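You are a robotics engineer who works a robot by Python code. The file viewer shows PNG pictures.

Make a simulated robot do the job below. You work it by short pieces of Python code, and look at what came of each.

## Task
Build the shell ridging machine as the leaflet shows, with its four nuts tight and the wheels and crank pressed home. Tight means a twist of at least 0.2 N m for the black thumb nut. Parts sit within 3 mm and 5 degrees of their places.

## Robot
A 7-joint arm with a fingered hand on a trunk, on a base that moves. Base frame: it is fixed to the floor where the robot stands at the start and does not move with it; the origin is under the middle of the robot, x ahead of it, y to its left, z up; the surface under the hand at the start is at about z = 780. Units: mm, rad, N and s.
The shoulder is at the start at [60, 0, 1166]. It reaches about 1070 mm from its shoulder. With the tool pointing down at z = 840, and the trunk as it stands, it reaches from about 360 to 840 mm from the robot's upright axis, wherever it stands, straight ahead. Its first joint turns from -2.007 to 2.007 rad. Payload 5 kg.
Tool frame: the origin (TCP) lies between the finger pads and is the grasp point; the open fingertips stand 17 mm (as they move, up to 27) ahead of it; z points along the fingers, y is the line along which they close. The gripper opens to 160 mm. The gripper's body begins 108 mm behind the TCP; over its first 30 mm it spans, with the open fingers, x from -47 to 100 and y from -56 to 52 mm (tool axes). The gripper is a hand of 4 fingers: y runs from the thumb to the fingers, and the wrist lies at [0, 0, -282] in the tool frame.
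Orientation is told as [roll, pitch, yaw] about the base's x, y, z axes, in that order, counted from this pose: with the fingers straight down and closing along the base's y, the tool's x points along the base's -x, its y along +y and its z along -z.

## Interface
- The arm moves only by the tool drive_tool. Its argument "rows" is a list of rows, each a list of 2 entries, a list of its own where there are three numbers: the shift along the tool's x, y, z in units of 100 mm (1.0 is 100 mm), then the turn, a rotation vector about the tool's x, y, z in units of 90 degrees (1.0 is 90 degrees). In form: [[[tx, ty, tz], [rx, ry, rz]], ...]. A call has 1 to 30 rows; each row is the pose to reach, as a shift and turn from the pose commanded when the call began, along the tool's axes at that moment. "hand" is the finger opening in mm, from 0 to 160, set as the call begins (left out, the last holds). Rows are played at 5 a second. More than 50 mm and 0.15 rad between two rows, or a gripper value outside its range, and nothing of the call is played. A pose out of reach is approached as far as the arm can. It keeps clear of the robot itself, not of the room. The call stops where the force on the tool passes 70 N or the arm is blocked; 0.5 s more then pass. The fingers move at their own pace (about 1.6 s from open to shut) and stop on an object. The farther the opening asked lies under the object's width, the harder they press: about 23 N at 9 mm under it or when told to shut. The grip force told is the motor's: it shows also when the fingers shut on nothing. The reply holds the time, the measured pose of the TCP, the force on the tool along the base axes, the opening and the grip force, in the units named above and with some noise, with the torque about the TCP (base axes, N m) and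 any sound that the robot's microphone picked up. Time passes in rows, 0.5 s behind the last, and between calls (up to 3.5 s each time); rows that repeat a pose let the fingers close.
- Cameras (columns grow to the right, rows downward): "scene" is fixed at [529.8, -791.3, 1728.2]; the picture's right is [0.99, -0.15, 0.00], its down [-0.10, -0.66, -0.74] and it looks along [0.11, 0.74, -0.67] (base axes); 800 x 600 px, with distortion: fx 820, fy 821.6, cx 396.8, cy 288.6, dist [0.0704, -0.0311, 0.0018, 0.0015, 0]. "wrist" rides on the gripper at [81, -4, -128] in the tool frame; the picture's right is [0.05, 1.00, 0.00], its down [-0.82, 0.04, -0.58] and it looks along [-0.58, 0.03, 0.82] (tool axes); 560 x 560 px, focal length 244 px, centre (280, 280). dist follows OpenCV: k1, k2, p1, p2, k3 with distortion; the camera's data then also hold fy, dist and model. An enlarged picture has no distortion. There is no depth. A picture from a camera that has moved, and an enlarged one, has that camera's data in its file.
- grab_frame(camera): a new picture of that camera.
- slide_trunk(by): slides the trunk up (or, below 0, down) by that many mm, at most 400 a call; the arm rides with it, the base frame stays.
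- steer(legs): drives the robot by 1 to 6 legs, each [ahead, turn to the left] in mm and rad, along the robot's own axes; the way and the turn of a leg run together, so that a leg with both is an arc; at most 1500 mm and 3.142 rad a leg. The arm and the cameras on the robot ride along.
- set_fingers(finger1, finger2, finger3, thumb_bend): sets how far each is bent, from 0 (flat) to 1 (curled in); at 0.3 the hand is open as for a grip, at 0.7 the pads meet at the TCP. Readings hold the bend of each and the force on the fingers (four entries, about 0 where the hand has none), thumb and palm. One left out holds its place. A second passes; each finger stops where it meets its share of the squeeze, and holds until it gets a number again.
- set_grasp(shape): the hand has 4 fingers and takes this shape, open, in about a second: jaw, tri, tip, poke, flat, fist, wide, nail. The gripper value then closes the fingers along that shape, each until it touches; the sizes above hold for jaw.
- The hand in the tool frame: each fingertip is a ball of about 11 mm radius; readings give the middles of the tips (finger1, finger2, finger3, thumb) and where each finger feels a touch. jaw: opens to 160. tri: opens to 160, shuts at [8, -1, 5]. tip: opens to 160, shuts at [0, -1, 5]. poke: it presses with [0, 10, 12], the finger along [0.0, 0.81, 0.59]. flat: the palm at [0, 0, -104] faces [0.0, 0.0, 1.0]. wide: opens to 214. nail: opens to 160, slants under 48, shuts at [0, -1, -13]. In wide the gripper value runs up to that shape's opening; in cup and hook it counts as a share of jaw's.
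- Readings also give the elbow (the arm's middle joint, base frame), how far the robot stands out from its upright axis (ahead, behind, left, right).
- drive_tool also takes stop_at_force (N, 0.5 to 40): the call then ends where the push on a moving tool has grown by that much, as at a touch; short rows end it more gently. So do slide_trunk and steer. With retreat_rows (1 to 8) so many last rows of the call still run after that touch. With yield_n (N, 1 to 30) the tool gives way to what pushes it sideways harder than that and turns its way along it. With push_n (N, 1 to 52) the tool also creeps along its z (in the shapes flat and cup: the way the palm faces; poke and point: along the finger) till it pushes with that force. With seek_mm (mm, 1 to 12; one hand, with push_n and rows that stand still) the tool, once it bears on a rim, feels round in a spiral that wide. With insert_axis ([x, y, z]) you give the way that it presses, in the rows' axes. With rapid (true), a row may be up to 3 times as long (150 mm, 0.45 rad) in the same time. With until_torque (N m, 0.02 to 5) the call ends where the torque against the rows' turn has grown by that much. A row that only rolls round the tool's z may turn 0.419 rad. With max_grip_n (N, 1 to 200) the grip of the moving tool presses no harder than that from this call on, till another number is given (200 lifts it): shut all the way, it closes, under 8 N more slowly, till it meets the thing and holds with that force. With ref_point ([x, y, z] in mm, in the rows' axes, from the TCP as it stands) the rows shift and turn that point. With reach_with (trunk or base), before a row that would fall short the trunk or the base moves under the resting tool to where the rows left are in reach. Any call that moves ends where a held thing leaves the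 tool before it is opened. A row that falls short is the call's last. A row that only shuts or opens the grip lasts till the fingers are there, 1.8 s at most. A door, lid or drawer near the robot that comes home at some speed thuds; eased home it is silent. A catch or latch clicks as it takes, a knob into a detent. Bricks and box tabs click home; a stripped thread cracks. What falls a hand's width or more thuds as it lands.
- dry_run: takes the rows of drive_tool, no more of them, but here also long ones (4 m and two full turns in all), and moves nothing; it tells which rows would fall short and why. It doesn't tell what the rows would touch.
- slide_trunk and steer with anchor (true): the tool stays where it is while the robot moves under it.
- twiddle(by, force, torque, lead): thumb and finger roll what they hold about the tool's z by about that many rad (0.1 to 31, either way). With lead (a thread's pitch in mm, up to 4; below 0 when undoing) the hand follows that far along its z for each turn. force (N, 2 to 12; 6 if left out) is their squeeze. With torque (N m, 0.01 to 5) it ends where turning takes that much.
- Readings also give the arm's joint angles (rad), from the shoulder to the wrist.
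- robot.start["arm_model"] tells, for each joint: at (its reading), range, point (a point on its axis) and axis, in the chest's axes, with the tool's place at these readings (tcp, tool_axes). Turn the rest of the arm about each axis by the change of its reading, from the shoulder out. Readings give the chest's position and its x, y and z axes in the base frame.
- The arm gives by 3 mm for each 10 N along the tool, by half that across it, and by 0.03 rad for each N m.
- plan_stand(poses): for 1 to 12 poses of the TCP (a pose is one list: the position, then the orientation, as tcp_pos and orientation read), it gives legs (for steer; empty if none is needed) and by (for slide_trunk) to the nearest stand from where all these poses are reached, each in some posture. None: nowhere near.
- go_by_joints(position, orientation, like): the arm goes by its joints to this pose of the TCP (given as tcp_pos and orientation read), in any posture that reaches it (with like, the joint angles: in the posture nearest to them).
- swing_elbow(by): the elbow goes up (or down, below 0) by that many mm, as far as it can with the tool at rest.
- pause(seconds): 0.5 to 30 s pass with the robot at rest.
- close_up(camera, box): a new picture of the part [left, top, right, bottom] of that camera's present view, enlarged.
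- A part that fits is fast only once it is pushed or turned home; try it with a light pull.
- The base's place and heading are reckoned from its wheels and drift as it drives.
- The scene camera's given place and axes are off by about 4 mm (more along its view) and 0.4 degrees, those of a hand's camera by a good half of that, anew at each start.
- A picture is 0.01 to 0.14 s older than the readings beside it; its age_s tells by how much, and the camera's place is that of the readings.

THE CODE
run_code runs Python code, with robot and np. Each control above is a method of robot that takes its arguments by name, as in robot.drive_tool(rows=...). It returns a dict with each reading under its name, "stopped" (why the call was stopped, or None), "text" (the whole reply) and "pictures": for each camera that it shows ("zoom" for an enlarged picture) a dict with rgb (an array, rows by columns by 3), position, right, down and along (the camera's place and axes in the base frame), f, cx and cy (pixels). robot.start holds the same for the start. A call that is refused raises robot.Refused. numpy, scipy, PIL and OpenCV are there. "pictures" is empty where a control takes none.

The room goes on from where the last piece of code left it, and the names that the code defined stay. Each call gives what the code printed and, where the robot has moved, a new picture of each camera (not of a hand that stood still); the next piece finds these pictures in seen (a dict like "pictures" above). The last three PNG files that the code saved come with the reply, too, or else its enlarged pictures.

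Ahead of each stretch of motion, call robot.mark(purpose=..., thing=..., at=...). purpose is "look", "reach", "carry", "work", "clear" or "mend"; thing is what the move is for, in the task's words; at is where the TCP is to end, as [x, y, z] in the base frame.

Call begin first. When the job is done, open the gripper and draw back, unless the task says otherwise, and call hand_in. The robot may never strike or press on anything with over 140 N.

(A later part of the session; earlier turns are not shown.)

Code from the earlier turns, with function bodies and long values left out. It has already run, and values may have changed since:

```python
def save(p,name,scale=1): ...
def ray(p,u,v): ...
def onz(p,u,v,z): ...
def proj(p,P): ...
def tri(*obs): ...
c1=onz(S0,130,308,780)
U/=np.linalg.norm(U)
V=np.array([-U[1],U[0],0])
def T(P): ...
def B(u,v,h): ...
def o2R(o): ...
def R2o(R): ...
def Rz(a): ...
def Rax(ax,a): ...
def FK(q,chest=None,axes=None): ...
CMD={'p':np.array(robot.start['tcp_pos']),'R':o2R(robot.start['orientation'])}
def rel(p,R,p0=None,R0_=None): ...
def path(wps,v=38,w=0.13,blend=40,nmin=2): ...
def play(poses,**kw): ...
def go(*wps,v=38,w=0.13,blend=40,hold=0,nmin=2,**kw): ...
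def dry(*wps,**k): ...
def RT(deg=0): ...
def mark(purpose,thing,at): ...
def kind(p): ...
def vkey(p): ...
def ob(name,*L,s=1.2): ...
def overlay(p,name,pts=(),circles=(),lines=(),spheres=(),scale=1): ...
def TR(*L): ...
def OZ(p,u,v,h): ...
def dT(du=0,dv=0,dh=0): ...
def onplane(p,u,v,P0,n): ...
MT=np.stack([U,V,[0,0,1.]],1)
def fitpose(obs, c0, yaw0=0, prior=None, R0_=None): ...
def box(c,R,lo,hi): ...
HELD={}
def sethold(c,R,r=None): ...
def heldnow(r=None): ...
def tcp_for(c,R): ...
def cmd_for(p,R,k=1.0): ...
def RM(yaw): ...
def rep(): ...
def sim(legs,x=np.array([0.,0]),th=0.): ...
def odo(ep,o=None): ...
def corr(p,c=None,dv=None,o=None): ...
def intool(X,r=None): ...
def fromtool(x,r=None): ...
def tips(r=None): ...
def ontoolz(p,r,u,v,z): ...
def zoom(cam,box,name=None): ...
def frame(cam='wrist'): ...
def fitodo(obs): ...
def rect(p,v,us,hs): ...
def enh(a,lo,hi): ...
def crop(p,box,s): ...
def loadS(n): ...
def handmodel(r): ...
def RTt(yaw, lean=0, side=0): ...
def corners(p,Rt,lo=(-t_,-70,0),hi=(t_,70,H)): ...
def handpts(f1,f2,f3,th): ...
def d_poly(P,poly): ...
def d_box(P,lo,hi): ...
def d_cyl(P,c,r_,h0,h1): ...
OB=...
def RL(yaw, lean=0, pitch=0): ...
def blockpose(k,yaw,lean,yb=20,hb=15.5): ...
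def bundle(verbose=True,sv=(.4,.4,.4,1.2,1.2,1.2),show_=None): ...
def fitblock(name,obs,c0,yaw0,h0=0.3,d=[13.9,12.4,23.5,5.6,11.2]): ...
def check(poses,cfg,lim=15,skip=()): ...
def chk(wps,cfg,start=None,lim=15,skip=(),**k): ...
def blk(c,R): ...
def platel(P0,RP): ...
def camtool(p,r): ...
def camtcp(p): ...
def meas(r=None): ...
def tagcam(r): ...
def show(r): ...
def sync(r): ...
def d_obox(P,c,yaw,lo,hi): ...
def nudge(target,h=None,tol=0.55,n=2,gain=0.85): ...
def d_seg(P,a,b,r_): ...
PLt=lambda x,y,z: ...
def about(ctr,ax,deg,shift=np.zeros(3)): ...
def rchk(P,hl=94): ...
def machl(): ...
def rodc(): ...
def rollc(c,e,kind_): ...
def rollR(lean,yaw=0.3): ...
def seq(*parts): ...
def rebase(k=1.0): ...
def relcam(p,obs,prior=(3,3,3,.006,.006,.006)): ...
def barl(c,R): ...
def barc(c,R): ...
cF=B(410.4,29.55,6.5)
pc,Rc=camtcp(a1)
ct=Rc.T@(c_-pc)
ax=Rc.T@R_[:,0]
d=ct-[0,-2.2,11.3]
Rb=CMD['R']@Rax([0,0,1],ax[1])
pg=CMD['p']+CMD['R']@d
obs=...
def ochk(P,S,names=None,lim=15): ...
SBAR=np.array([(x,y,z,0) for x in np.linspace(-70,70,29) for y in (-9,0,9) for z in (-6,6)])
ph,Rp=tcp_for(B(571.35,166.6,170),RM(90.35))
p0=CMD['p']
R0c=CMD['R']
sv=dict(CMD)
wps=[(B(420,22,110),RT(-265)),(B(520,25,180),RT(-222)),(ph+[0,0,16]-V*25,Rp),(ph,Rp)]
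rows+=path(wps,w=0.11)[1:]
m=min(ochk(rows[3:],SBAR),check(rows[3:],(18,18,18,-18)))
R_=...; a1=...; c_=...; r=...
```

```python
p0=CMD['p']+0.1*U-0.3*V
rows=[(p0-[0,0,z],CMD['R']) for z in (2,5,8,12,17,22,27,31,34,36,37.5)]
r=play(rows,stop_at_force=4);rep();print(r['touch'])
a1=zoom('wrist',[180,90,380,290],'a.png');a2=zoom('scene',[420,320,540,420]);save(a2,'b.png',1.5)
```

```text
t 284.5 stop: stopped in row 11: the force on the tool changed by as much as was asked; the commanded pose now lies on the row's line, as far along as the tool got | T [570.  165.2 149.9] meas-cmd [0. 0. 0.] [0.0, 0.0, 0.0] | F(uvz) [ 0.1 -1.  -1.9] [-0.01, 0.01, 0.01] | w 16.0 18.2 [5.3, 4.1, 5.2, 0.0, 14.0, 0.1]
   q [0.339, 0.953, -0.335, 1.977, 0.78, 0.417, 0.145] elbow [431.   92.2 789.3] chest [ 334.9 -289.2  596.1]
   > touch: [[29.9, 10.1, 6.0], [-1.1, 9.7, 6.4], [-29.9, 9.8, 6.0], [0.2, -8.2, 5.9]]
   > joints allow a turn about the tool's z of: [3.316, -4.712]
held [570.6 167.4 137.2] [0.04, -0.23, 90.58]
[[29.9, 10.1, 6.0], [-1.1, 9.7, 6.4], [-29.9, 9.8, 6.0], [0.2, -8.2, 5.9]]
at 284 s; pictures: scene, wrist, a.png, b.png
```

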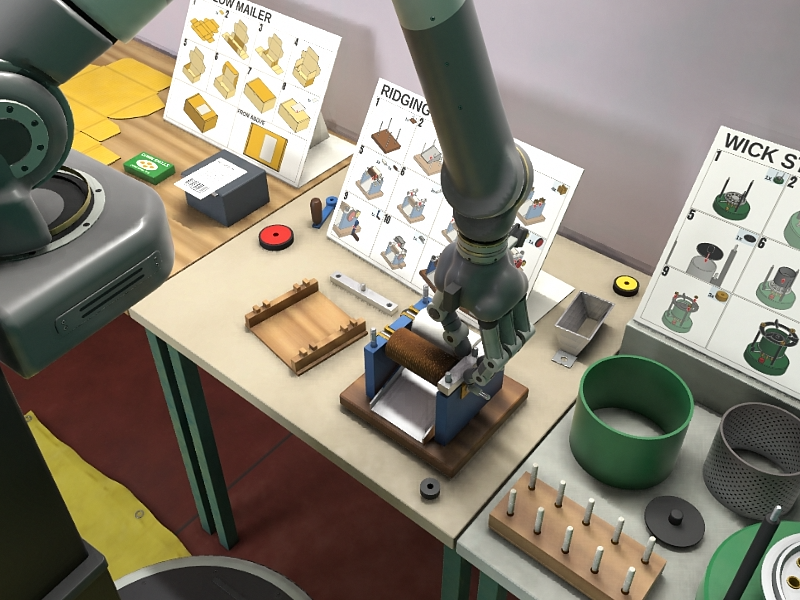

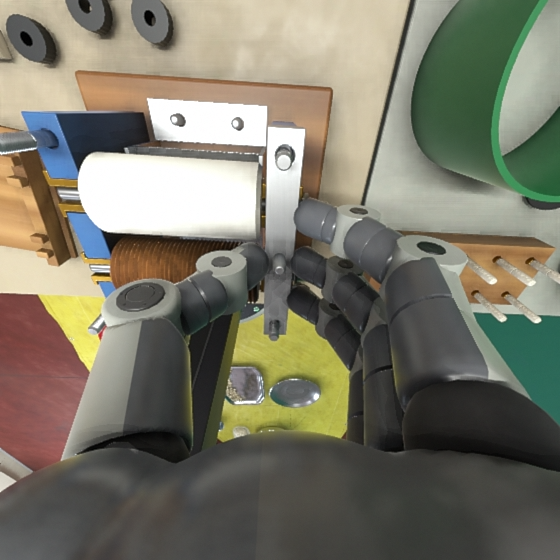

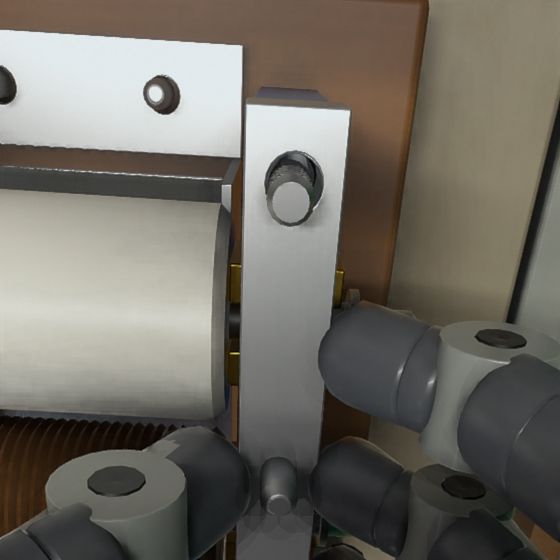

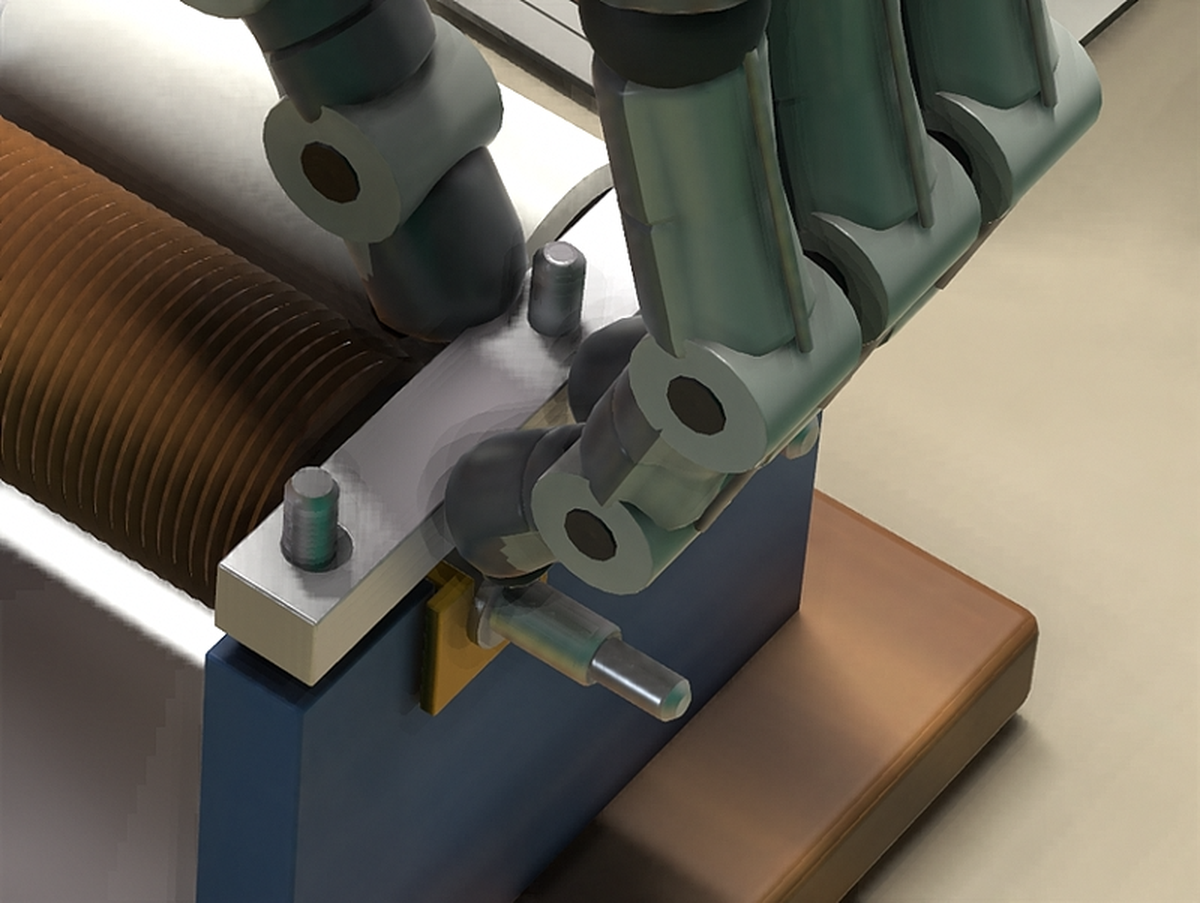

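```python
mark('clear','bar',dT(0,0,45))
r=play([(CMD['p'],CMD['R'])]*2+[(dT(0,0,z),CMD['R']) for z in (4,14)],hand=27)
cB=B(267.9,274.15,6.5);RB_=RM(0.25);Rg=RT(-89.75);pg=B(267.9,274.15,18)
OB['barR']=lambda P:d_obox(P,(571.35,166.6,124.3),0.35,(-9,-70,0),(9,70,12))
wps=[(dT(-5,0,40),None),(B(400,225,200),RT(-125)),(B(275,272,110),Rg),(B(267.9,274.15,45),Rg)]
m=chk(wps,(24,24,24,-27),skip=('barR','white','brown'));chk([(pg,Rg)],(24,24,24,-27),start=wps[-1])
if m>8 and not r['stopped']:
    mark('reach','bar',pg)
    r=go(*wps)
    a1=zoom('wrist',[130,80,430,380]);a2=zoom('scene',[420,320,540,420]);save(a2,'b.png',1.5)
    overlay(a1,'a.png',lines=barl(cB,RB_),circles=barc(cB,RB_),scale=2)
```

```text
t 286.4 stop: None | T [568.7 165.1 164.5] meas-cmd [-1.3 -0.1  0.6] [0.01, -0.03, 0.04] | F(uvz) [ 0.6  0.5 -0.6] [0.02, 0.02, 0.02] | w 27.2 0.0 [0.0, 0.0, 0.1, 0.1, 0.0, 0.1]
   q [0.319, 0.918, -0.356, 1.997, 0.759, 0.44, 0.155] elbow [423.4  87.  803. ] chest [ 334.9 -289.2  596.1]
   > joints allow a turn about the tool's z of: [3.316, -4.712]
clear: {}
clear: {'barB': (4.5, 'f1', [268.0, 274.0, 19.0]), 'table': (1.2, 'f1', [268.0, 274.0, 18.0]), 'cradle': (10.4, 'thumb', [268.0, 274.0, 18.0])}
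t 290.2 stop: None | T [268.3 274.6  47.1] meas-cmd [0.4 0.5 2.1] [-0.25, 0.07, -0.31] | F(uvz) [ 0.3  0.7 -0.5] [-0.01, 0.01, 0.03] | w 27.5 0.1 [0.0, 0.1, 0.1, 0.0, 0.0, 0.0]
   q [-0.108, 1.208, -0.091, 1.684, 0.264, 0.311, -0.253] elbow [265.  143.4 696. ] chest [ 334.5 -289.   596.2]
   > joints allow a turn about the tool's z of: [4.189, -3.84]
at 290 s; pictures: scene, wrist, b.png, a.png
```

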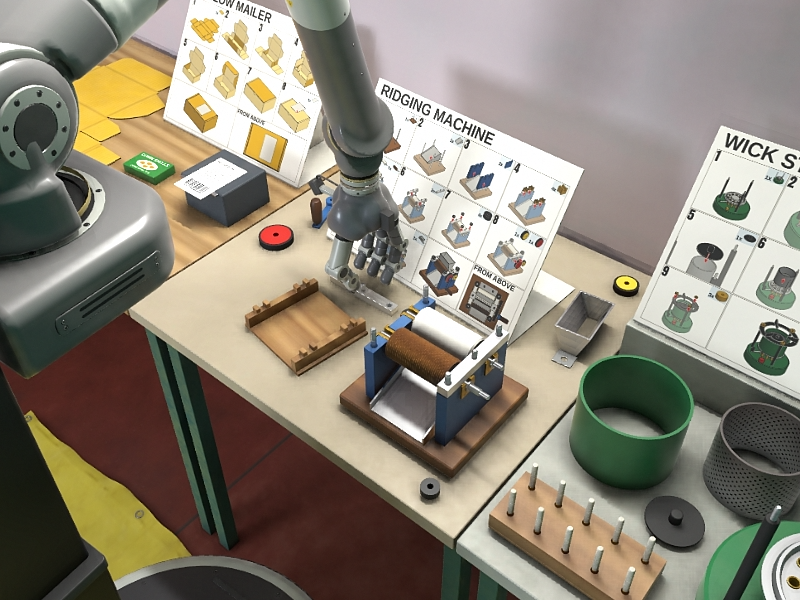

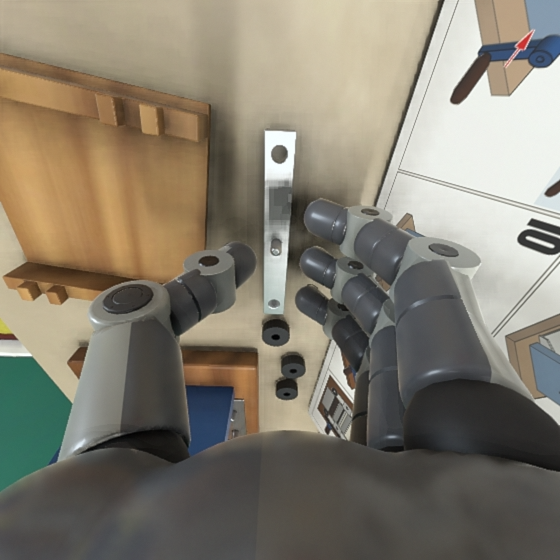

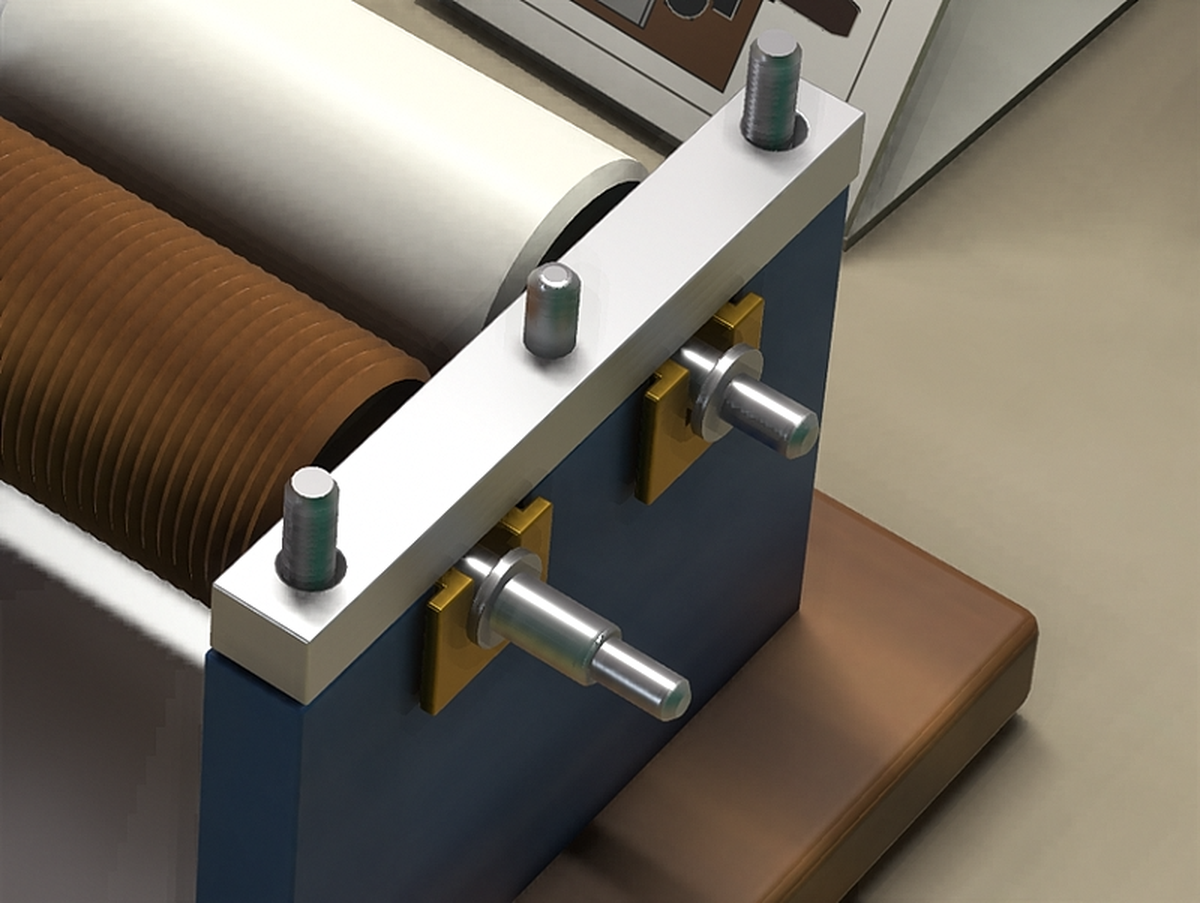

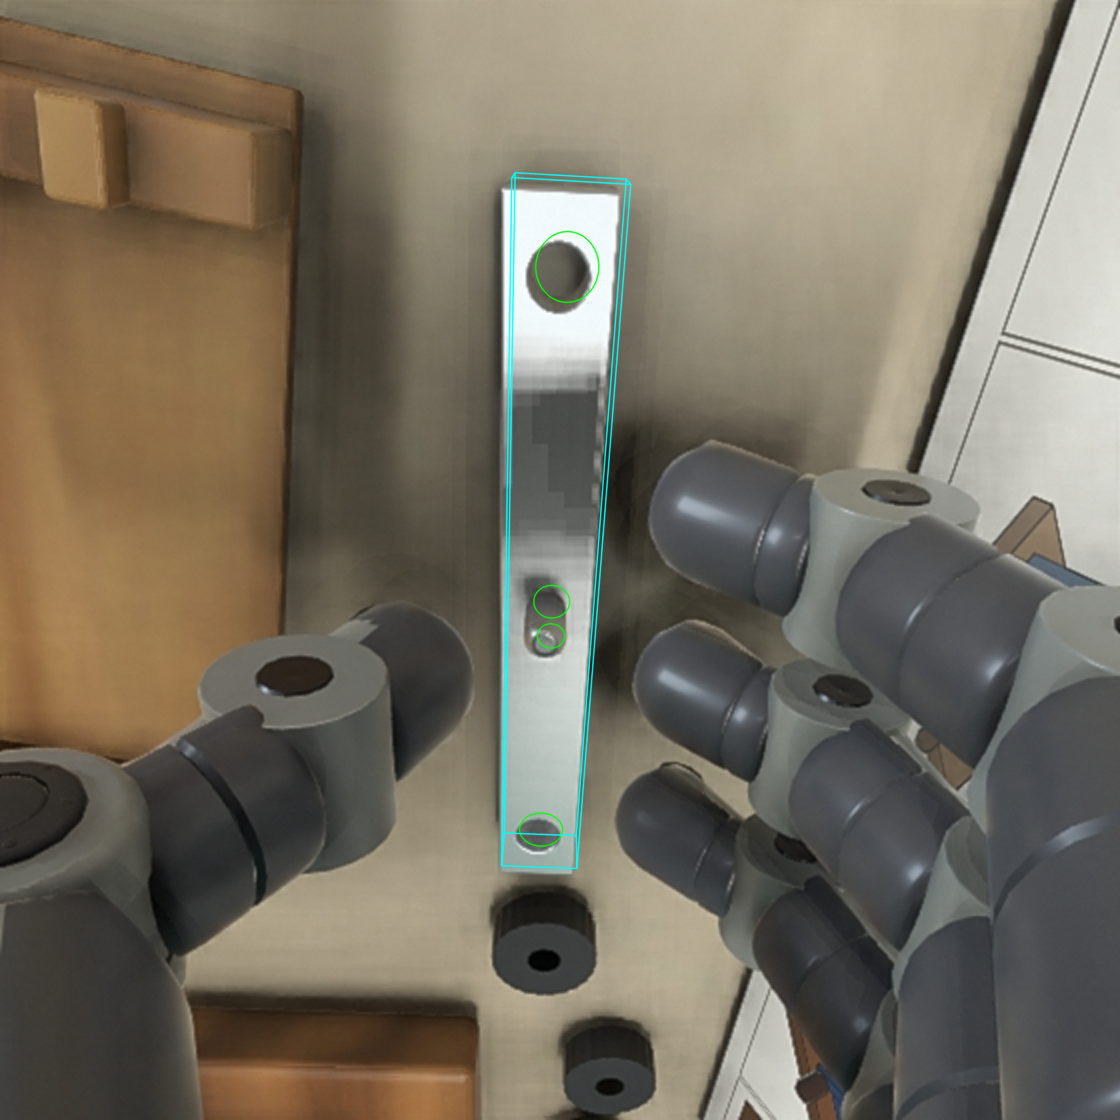

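```python
obs=[((-58.3,0,6),a1,559/2,276/2),((58.3,0,6),a1,538/2,835/2),((0,0,20),a1,545/2,640/2),((-70,-9,6),a1,503/2,189/2),((-70,9,6),a1,619/2,196/2),((70,-9,6),a1,501/2,871/2),((70,9,6),a1,574/2,873/2)]
c_,R_=fitpose(obs,cB,0.25,prior=[3,3,2,.003,.005,.02])
pc,Rc=camtcp(a1);ct=Rc.T@(c_-pc);ax=Rc.T@R_[:,0];print('bar in tool',ct,np.round(ax,3).tolist())
d=ct-[0,0.5,12.0];Rb=CMD['R']@Rax([0,0,1],-ax[1])
pg=CMD['p']+CMD['R']@d
r=go((CMD['p']+CMD['R']@np.array([d[0],d[1],5]),Rb),(pg,Rb),v=8,blend=3,stop_at_force=4);print(r['touch'])
r=play([(CMD['p'],CMD['R'])]*4,hand=7,max_grip_n=18);print(r['fingertips'])
a1=zoom('wrist',[130,80,430,380],'a.png')
```

```text
fit [269.5 273.4   6.3] rot about U,V,Z deg [0.01, -0.21, 0.42] res [0.7 0.4 1.1 0.4 1.  0.8 0.3]
bar in tool [-1.3 -1.  40.7] [-1.0, 0.013, -0.005]
t 291.9 stop: None | T [268.9 272.8  18.7] meas-cmd [-0.3  0.2  2.5] [-0.09, 0.2, 0.08] | F(uvz) [-0.8  1.   3.4] [0.13, 0.0, 0.0] | w 27.4 0.0 [0.1, 2.8, 0.1, 0.0, 0.0, 0.1]
   q [-0.094, 1.272, -0.079, 1.641, 0.262, 0.279, -0.26] elbow [273.5 146.9 670.2] chest [ 334.6 -289.5  596.2]
   > touch: [-, [-1.9, 22.9, 19.0], -, -]
   > joints allow a turn about the tool's z of: [4.189, -3.84]
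[None, [-1.9, 22.9, 19.0], None, None]
t 293.2 stop: None | T [271.1 271.2  17.9] meas-cmd [ 1.9 -1.4  1.6] [-0.28, 0.05, 0.02] | F(uvz) [-0.1 -0.4  1.7] [-0.01, -0.01, 0.0] | w 16.2 18.4 [5.4, 4.0, 6.0, 0.0, 15.3, 0.0]
   q [-0.096, 1.274, -0.079, 1.641, 0.26, 0.281, -0.26] elbow [273.5 146.9 670.2] chest [ 334.7 -289.5  596.1]
   > mean force: [0.21, 0.38, 3.08]
   > touch: [[30.2, 9.6, 6.7], [0.0, 8.4, 5.9], [-31.2, 8.7, 6.8], [-0.9, -8.9, 4.2]]
   > joints allow a turn about the tool's z of: [4.189, -3.84]
[[30.1, 17.5, 5.5], [0.4, 17.4, 6.5], [-29.8, 17.7, 5.9], [0.0, -19.4, 2.5]]
at 293 s; pictures: scene, wrist, a.png
```

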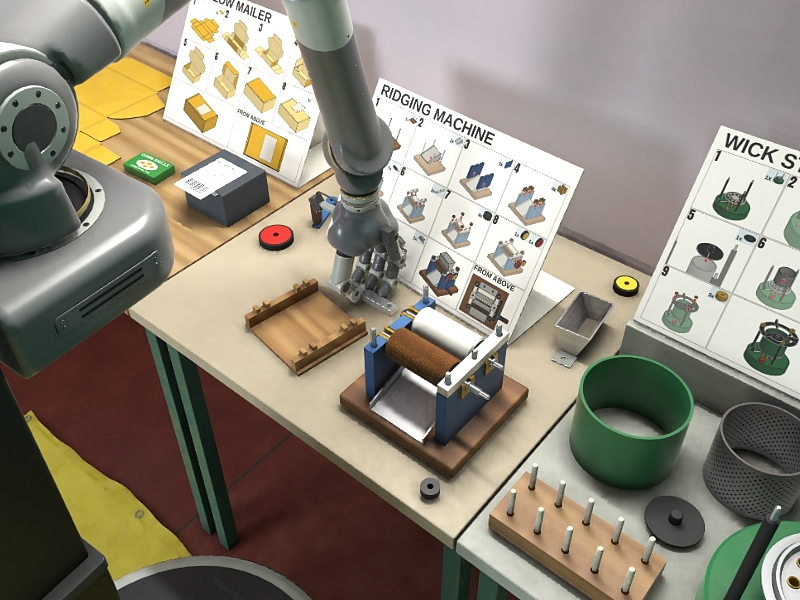

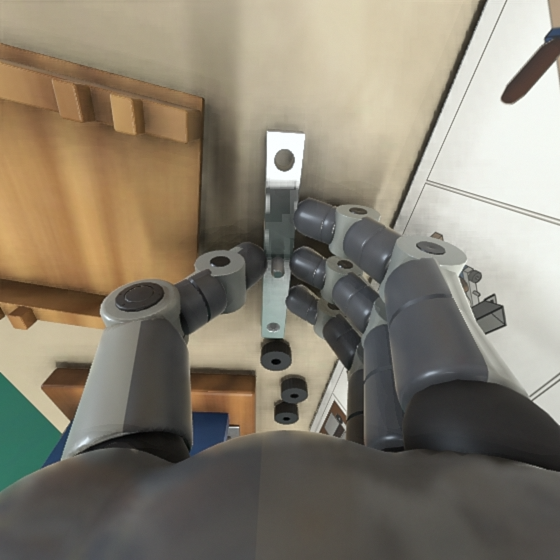

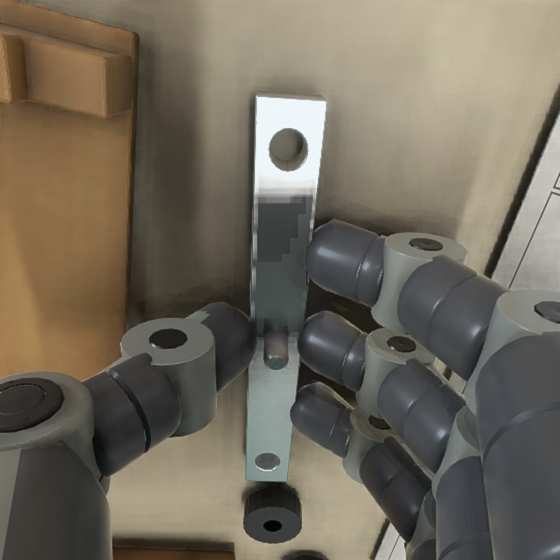

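```python
obs=[((-58.3,0,6),a1,288,149),((58.3,0,6),a1,267,461),((0,0,20),a1,275,361),((-70,-9,6),a1,256,97),((-70,9,6),a1,326,101),((70,-9,6),a1,246,480),((70,9,6),a1,287,481)]
c_,R_=fitpose(obs,cB,0.25,prior=[3,3,2,.001,.005,.02]);sethold(c_,R_,a1);print(HELD['c'],HELD['R'].round(3).tolist())
OB.pop('barB',None)
ph,Rp=tcp_for(B(442.9,165.95,170),RM(90.6))
rebase(0.5)
p0=CMD['p'];R0c=CMD['R'];rows=[(p0+[0,0,z],R0c) for z in (2,7,16)]
sv=dict(CMD);CMD['p']=rows[-1][0]
wps=[(B(280,255,110),RT(-80)),(B(370,190,205),RT(-20)),(ph+[0,0,18]-U*12,Rp),(ph,Rp)]
rows+=path(wps,w=0.13)[1:];CMD.update(sv)
m=min(ochk(rows[3:],SBAR),check(rows[3:],(18,18,18,-18)))
if m>5:
    mark('carry','bar',ph-[0,0,35])
    r=play(rows)
    a1=zoom('wrist',[180,90,380,290]);a2=zoom('scene',[350,250,470,360])
    c_,R_=heldnow(a1);print(T(c_))
    overlay(a1,'a.png',lines=barl(c_,R_),circles=barc(c_,R_)+rodc(),scale=2);overlay(a2,'b.png',lines=barl(c_,R_),circles=barc(c_,R_)+rodc(),scale=1.7)
```

```text
fit [270.9 271.1   6.2] rot about U,V,Z deg [-0.0, -0.29, 0.29] res [0.9 0.6 0.7 1.2 0.8 1.1 0.3]
[ 0.2 -0.1 11.7] [[-1.0, -0.008, 0.006], [-0.008, 1.0, -0.005], [-0.006, -0.005, -1.0]]
held part {'rodFL': (8.0, [443.0, 166.0, 182.0]), 'rodBL': (8.0, [443.0, 166.0, 182.0])}
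clear: {}
t 297.4 stop: None | T [441.1 166.7 182. ] meas-cmd [-1.7  0.5  0.3] [0.23, 0.02, -0.07] | F(uvz) [-0.3 -1.1 -1.3] [0.01, -0.06, -0.03] | w 16.1 17.6 [5.1, 4.2, 5.2, 0.0, 14.5, 0.0]
   q [0.496, 0.796, 0.145, 2.159, -0.578, 0.257, -1.466] elbow [449.5  49.7 838.3] chest [ 334.8 -289.5  596.2]
   > touch: [[29.7, 9.3, 6.1], [0.6, 9.3, 5.9], [-29.9, 9.3, 5.7], [0.0, -8.6, 4.3]]
   > joints allow a turn about the tool's z of: [6.283, -1.92]
[441.2 166.5 170.3]
at 297 s; pictures: scene, wrist, a.png, b.png
```

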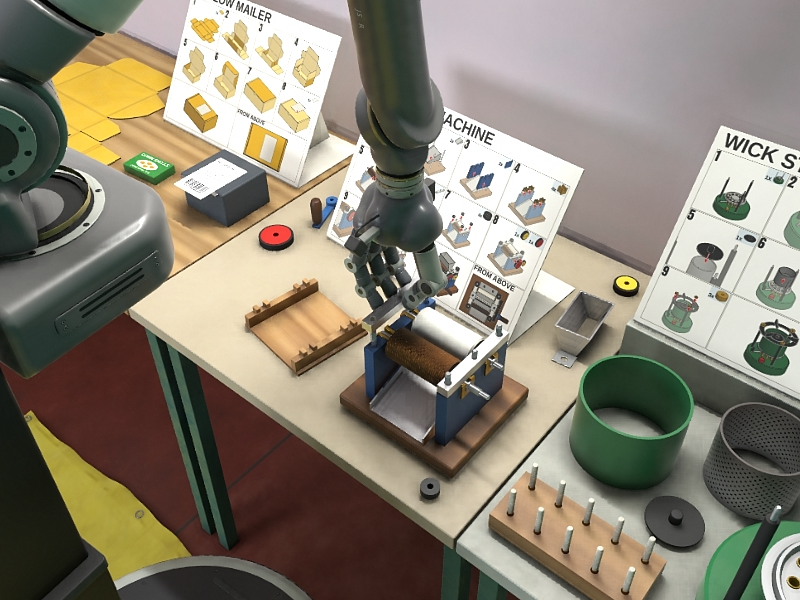

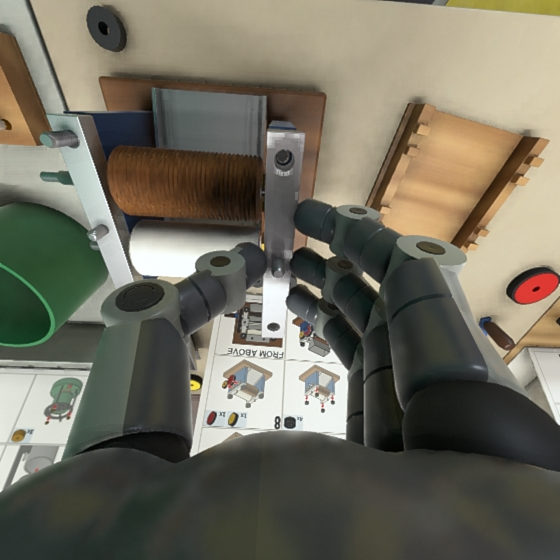

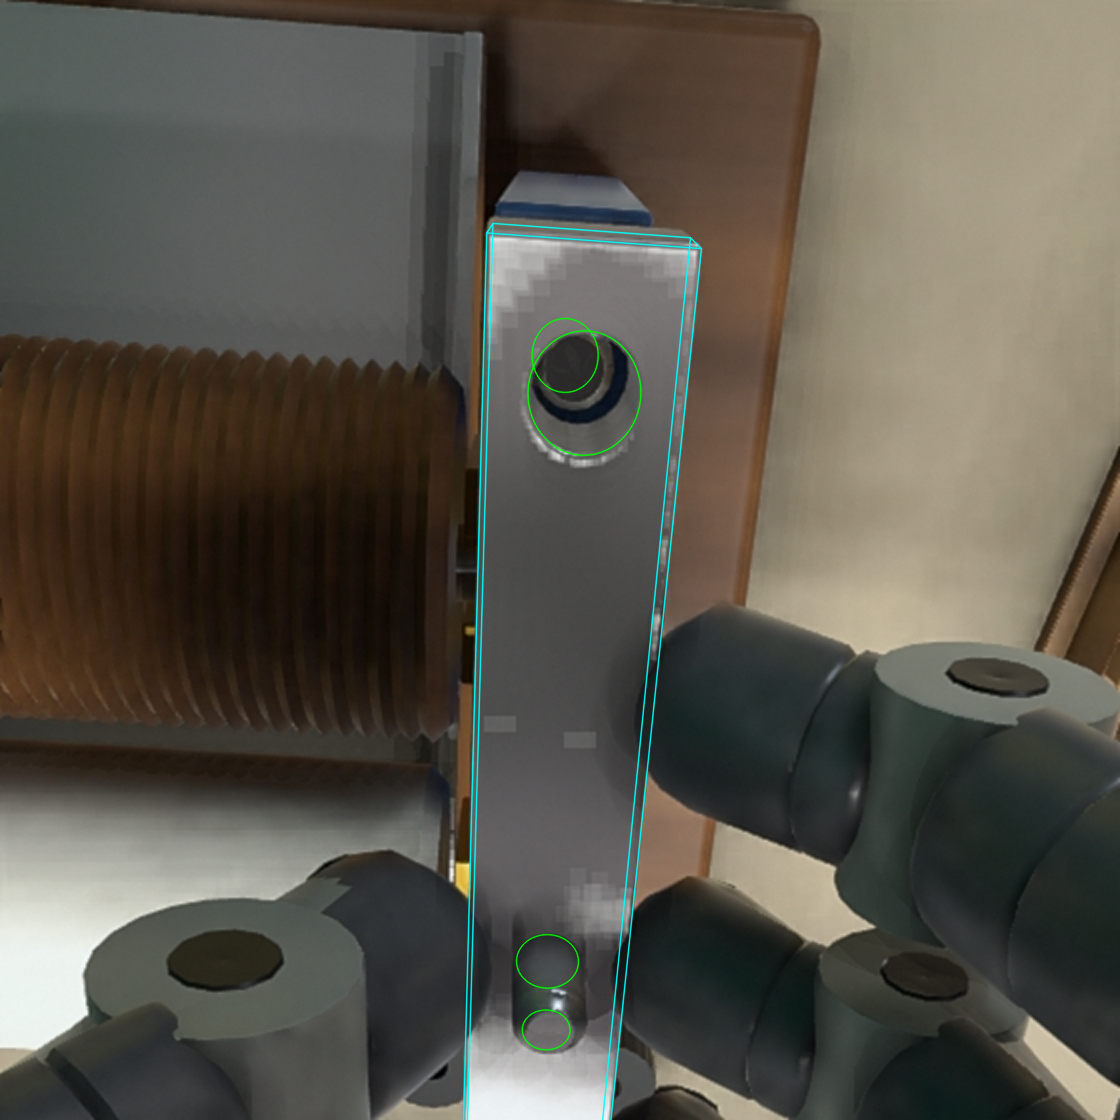

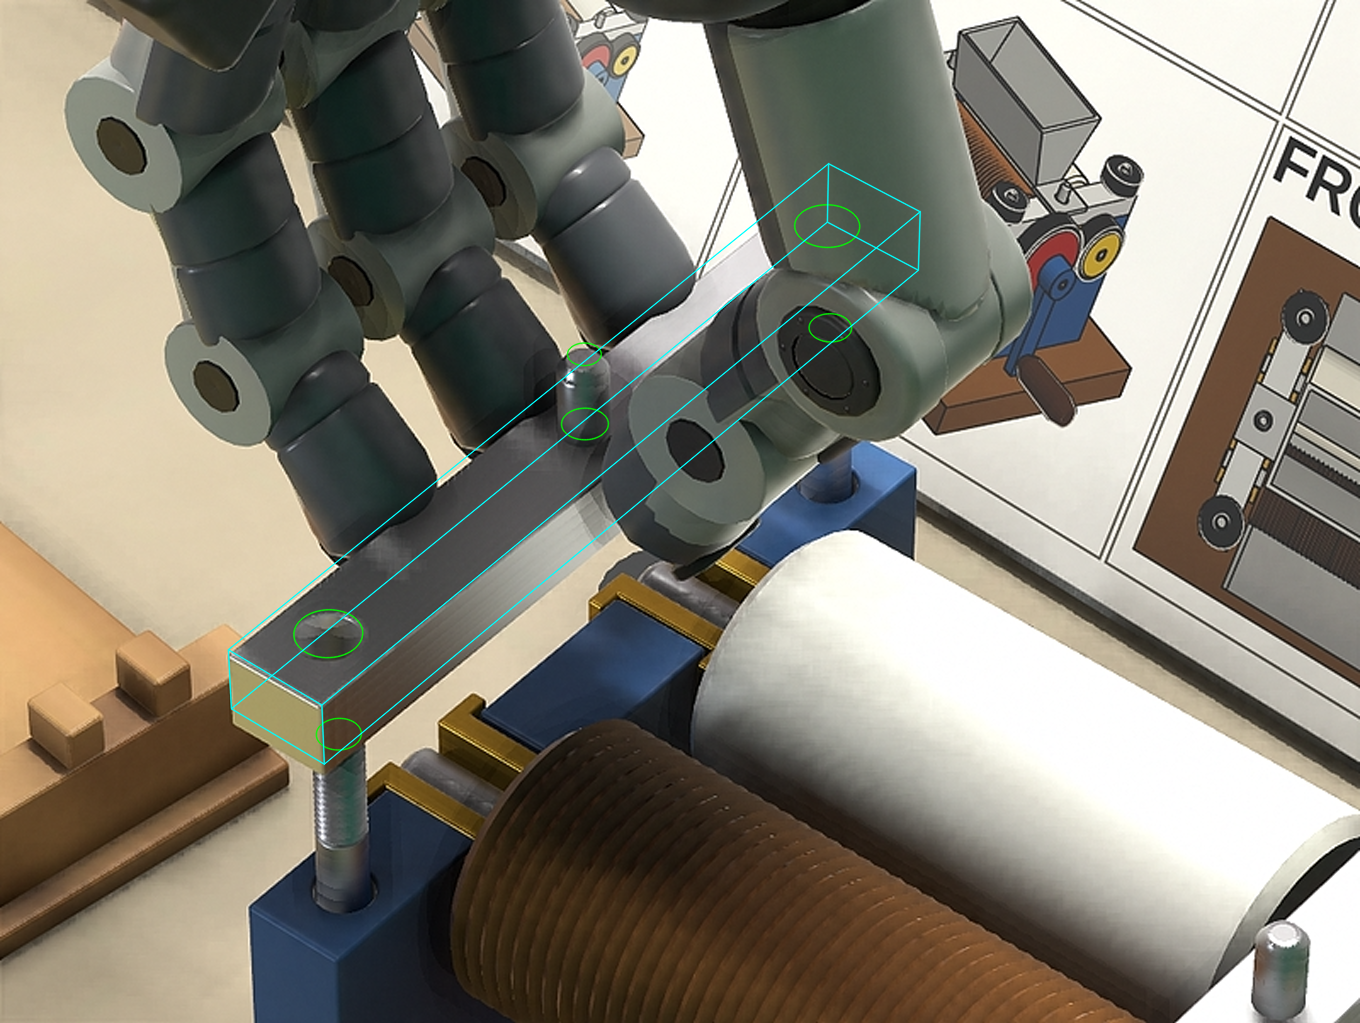

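```python
hole=OZ(a1,580/2,399/2,176.3);rod=OZ(a1,568/2,366/2,158.3);print(hole,rod,rod-hole)
print('pin',OZ(a1,550/2,1032/2,190.3),OZ(a1,549/2,962/2,176.3),'bar yaw',np.degrees(np.arctan2(R_[:,0]@V,R_[:,0]@U)))
print('scene pin',OZ(a2,585/1.7,368/1.7,188.8),OZ(a2,329/1.7,638/1.7,174.8))
a4=zoom('wrist',[230,280,320,370]);overlay(a4,'a.png',lines=barl(c_,R_),circles=barc(c_,R_)+rodc(),scale=1.5)
```

```text
[442.1 108.6 176.3] [443.1 108.6 158.3] [  1.  -0. -18.]
pin [440.7 166.7 190.3] [441.  166.6 176.3] bar yaw 90.5255904961375
scene pin [442.4 165.4 188.8] [441.7 108.5 174.8]
at 297 s; pictures: a.png
```

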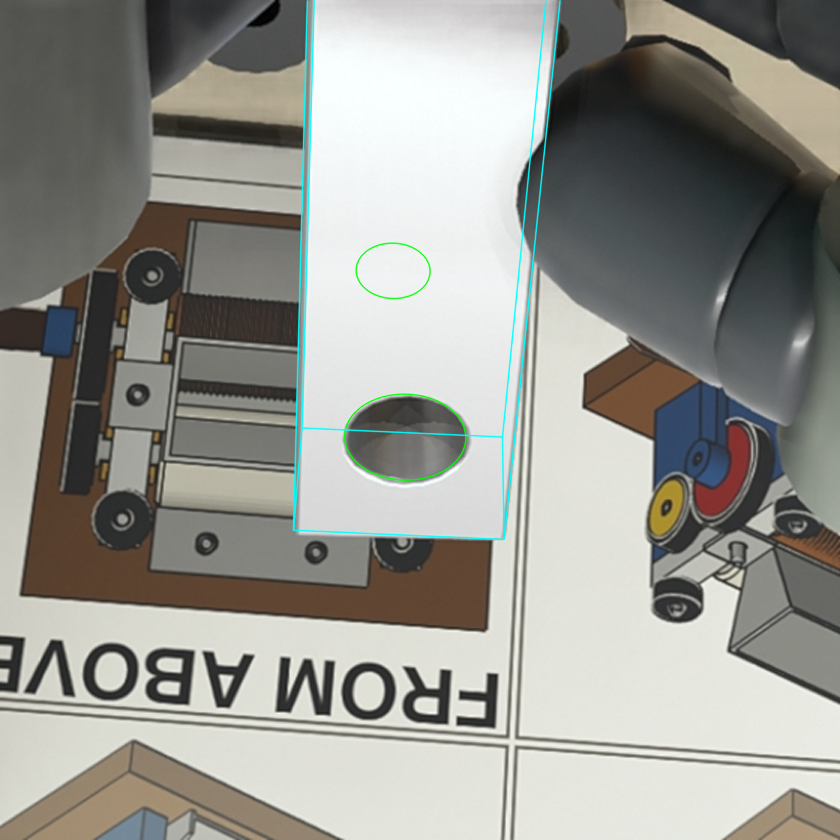

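```python
p0=CMD['p']+1.15*U
rows=[(p0-[0,0,z],CMD['R']) for z in (1,3,6,10,15,20,25,29,32,33.5)]
r=play(rows,stop_at_force=4);rep();print(r['touch'])
a2=zoom('scene',[350,265,470,375]);save(a2,'b.png',1.5)
nz=zoom('scene',[400,295,490,355],'a.png');nz4=zoom('scene',[405,470,455,510],'c.png')
```

```text
t 299.7 stop: stopped in row 9: the force on the tool changed by as much as was asked; the commanded pose now lies on the row's line, as far along as the tool got | T [443.8 166.6 156.3] meas-cmd [0. 0. 0.] [0.0, 0.0, 0.0] | F(uvz) [-0.3 -0.3 -1.2] [0.03, 0.0, -0.03] | w 16.1 18.0 [5.4, 4.8, 5.4, 0.1, 15.0, 0.0]
   q [0.468, 0.86, 0.11, 2.133, -0.579, 0.204, -1.433] elbow [450.4  66.9 816.6] chest [ 334.8 -289.4  596.1]
   > touch: [[30.8, 8.8, 5.9], [-0.3, 9.2, 5.8], [-29.5, 10.0, 5.9], [0.2, -9.4, 3.9]]
   > joints allow a turn about the tool's z of: [6.283, -2.094]
held [443.9 166.3 144.7] [0.14, -0.14, 90.53]
[[30.8, 8.8, 5.9], [-0.3, 9.2, 5.8], [-29.5, 10.0, 5.9], [0.2, -9.4, 3.9]]
at 300 s; pictures: scene, wrist, b.png, a.png, c.png
```

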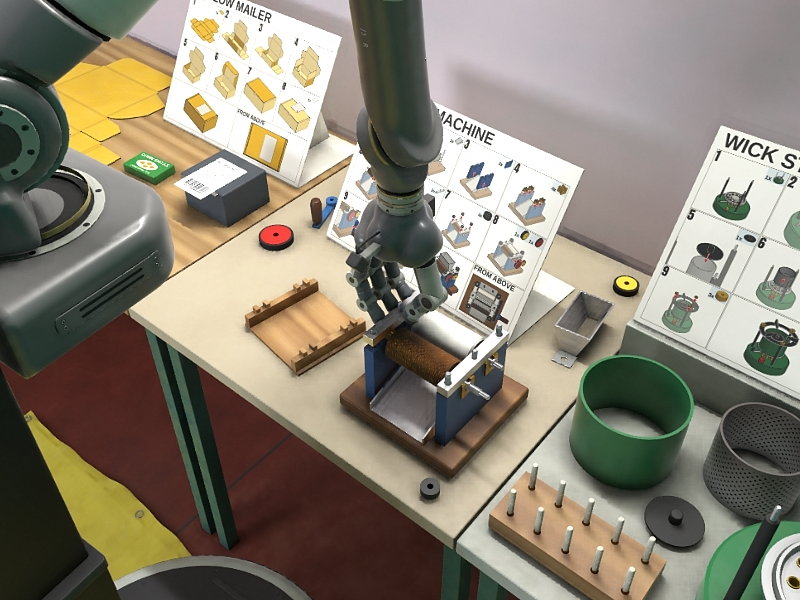

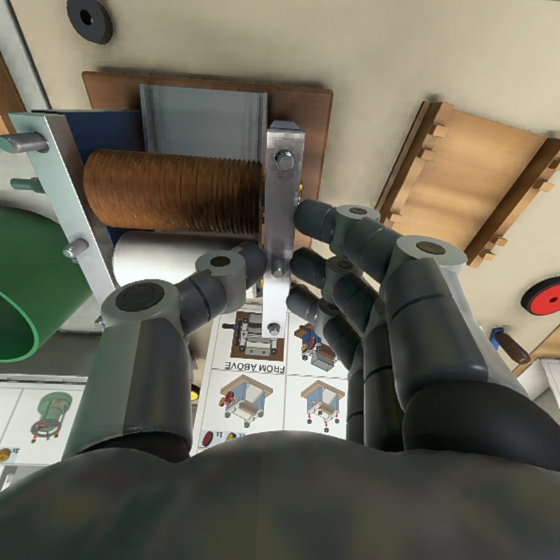

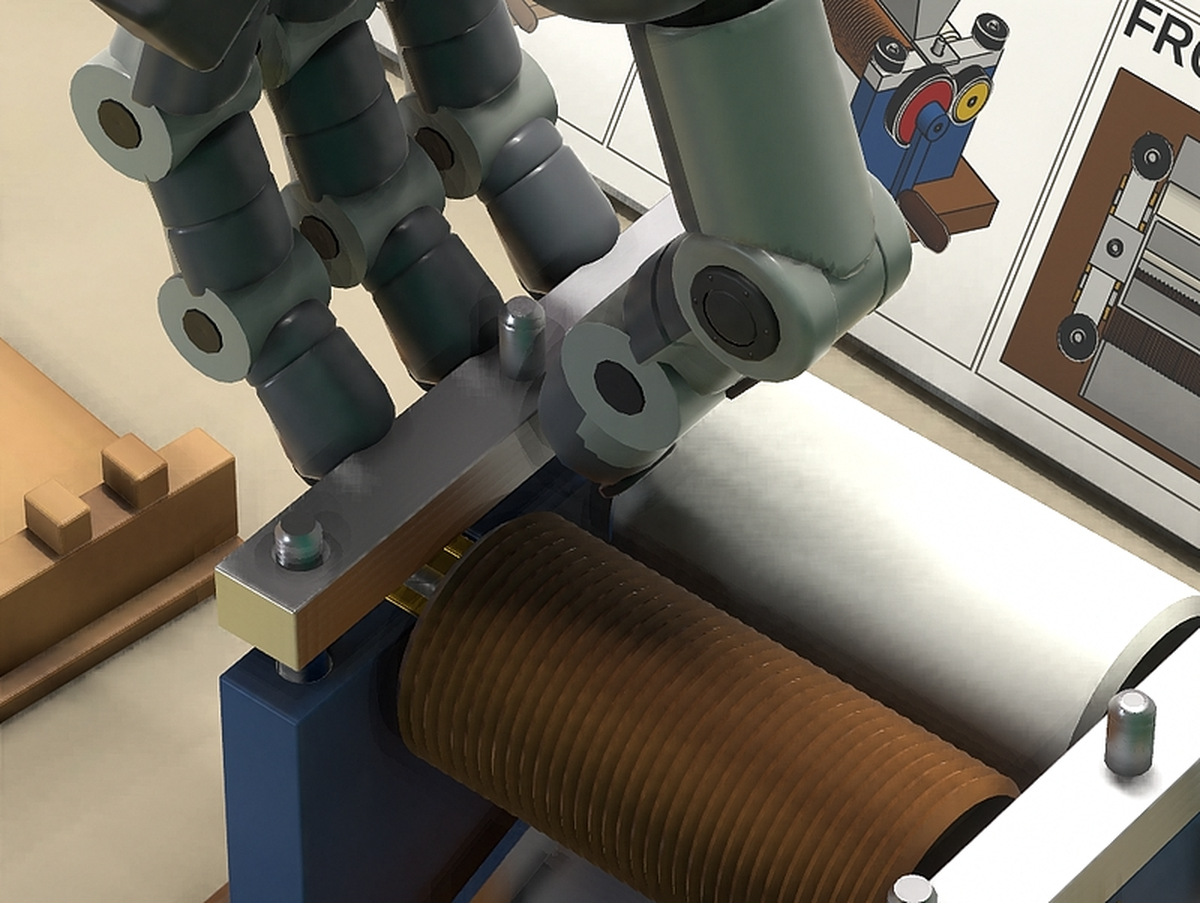

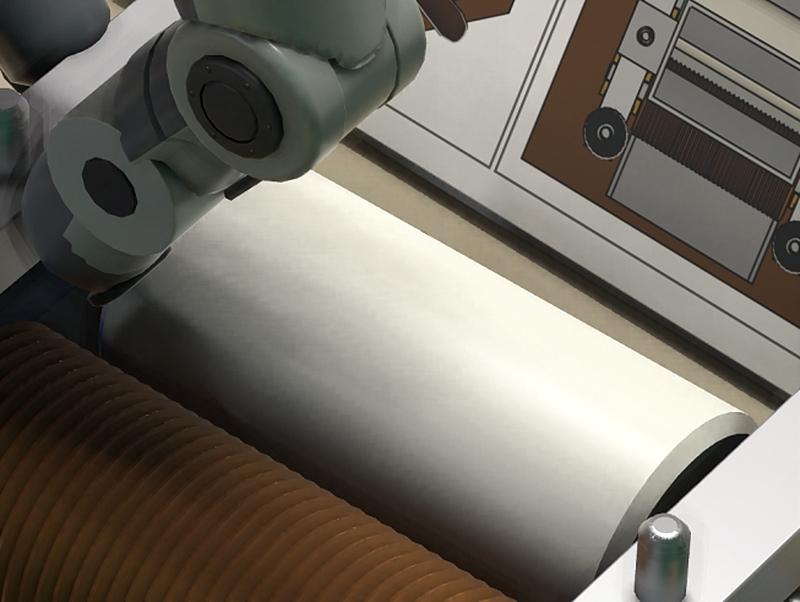

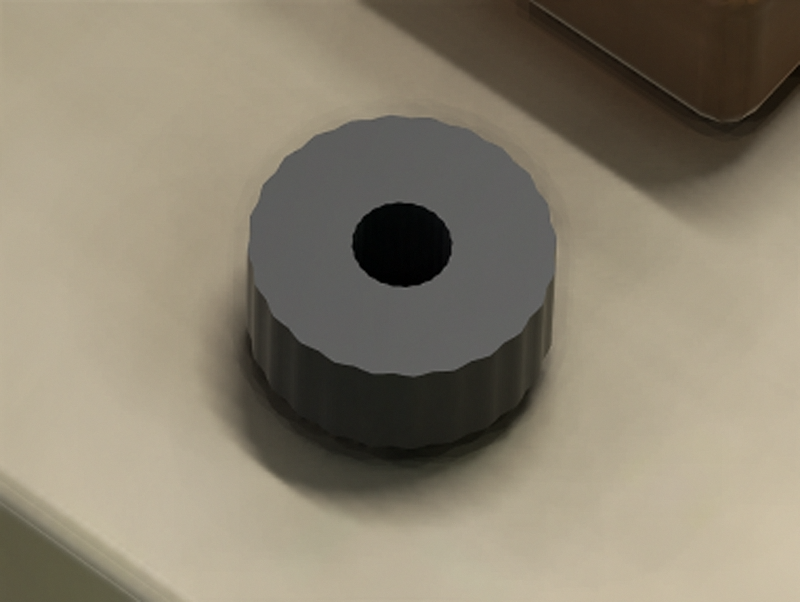

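```python
p0=CMD['p']-0.3*U
r=play([(p0-[0,0,z],CMD['R']) for z in (2,5,7.5,8.5)],stop_at_force=6);rep()
mark('clear','bar',dT(-30,15,65))
r=play([(CMD['p'],CMD['R'])]*2+[(dT(0,0,z),CMD['R']) for z in (4,14,32)]+[(dT(-6,3,50),CMD['R']),(dT(-18,9,61),CMD['R']),(dT(-30,15,65),CMD['R'])],hand=27)
if not r['stopped']:
    r=robot.set_grasp(shape='tip');show(r);print(r['fingertips'],r['bend'])
    a2=zoom('scene',[350,265,520,400]);save(a2,'b.png',1.5)
```

```text
t 300.8 stop: stopped in row 3: the force on the tool changed by as much as was asked; the commanded pose now lies on the row's line, as far along as the tool got | T [443.7 166.7 156.2] meas-cmd [0. 0. 0.] [0.0, 0.0, 0.0] | F(uvz) [ 0.1 -0.1 -0.7] [0.0, 0.04, 0.0] | w 16.1 17.4 [5.3, 4.8, 5.3, 0.1, 15.1, 0.0]
   q [0.468, 0.86, 0.11, 2.131, -0.581, 0.204, -1.433] elbow [452.6  65.9 816.4] chest [ 334.8 -288.2  596.9]
   > touch: [[30.9, 8.4, 5.9], [-0.1, 9.0, 4.9], [-30.8, 9.2, 6.2], [-0.1, -8.9, 4.1]]
   > joints allow a turn about the tool's z of: [6.283, -2.094]
held [443.8 166.4 144.6] [0.15, -0.14, 90.53]
t 303.7 stop: None | T [413.8 179.4 221.3] meas-cmd [ 0.1 -2.2  0. ] [-0.04, -0.13, 0.02] | F(uvz) [0.2 0.1 0.1] [0.0, -0.03, 0.01] | w 28.2 0.1 [0.1, 0.0, 0.0, 0.0, 0.0, 0.0]
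   q [0.478, 0.703, 0.209, 2.169, -0.569, 0.363, -1.461] elbow [437.   33.5 864.3] chest [ 334.8 -288.   597. ]
   > joints allow a turn about the tool's z of: [6.283, -1.92]
t 304.6 stop: None | T [413.9 179.4 221.4] meas-cmd [ 0.2 -2.3  0.2] [-0.01, -0.04, 0.01] | F(uvz) [-0.1  0.2  0.1] [-0.02, 0.01, 0.01] | w 159.8 0.1 [0.0, 0.1, 0.0, 0.0, 0.0, 0.1]
   q [0.482, 0.703, 0.211, 2.169, -0.567, 0.363, -1.463] elbow [436.3  30.9 863.8] chest [ 334.9 -288.2  597. ]
[[29.7, 116.1, -7.9], [0.4, 88.6, 7.7], [-30.2, 115.6, -8.1], [0.5, -89.3, 5.9]] [0.09, 0.31, 0.1, 0.31]
at 305 s; pictures: scene, wrist, b.png
```

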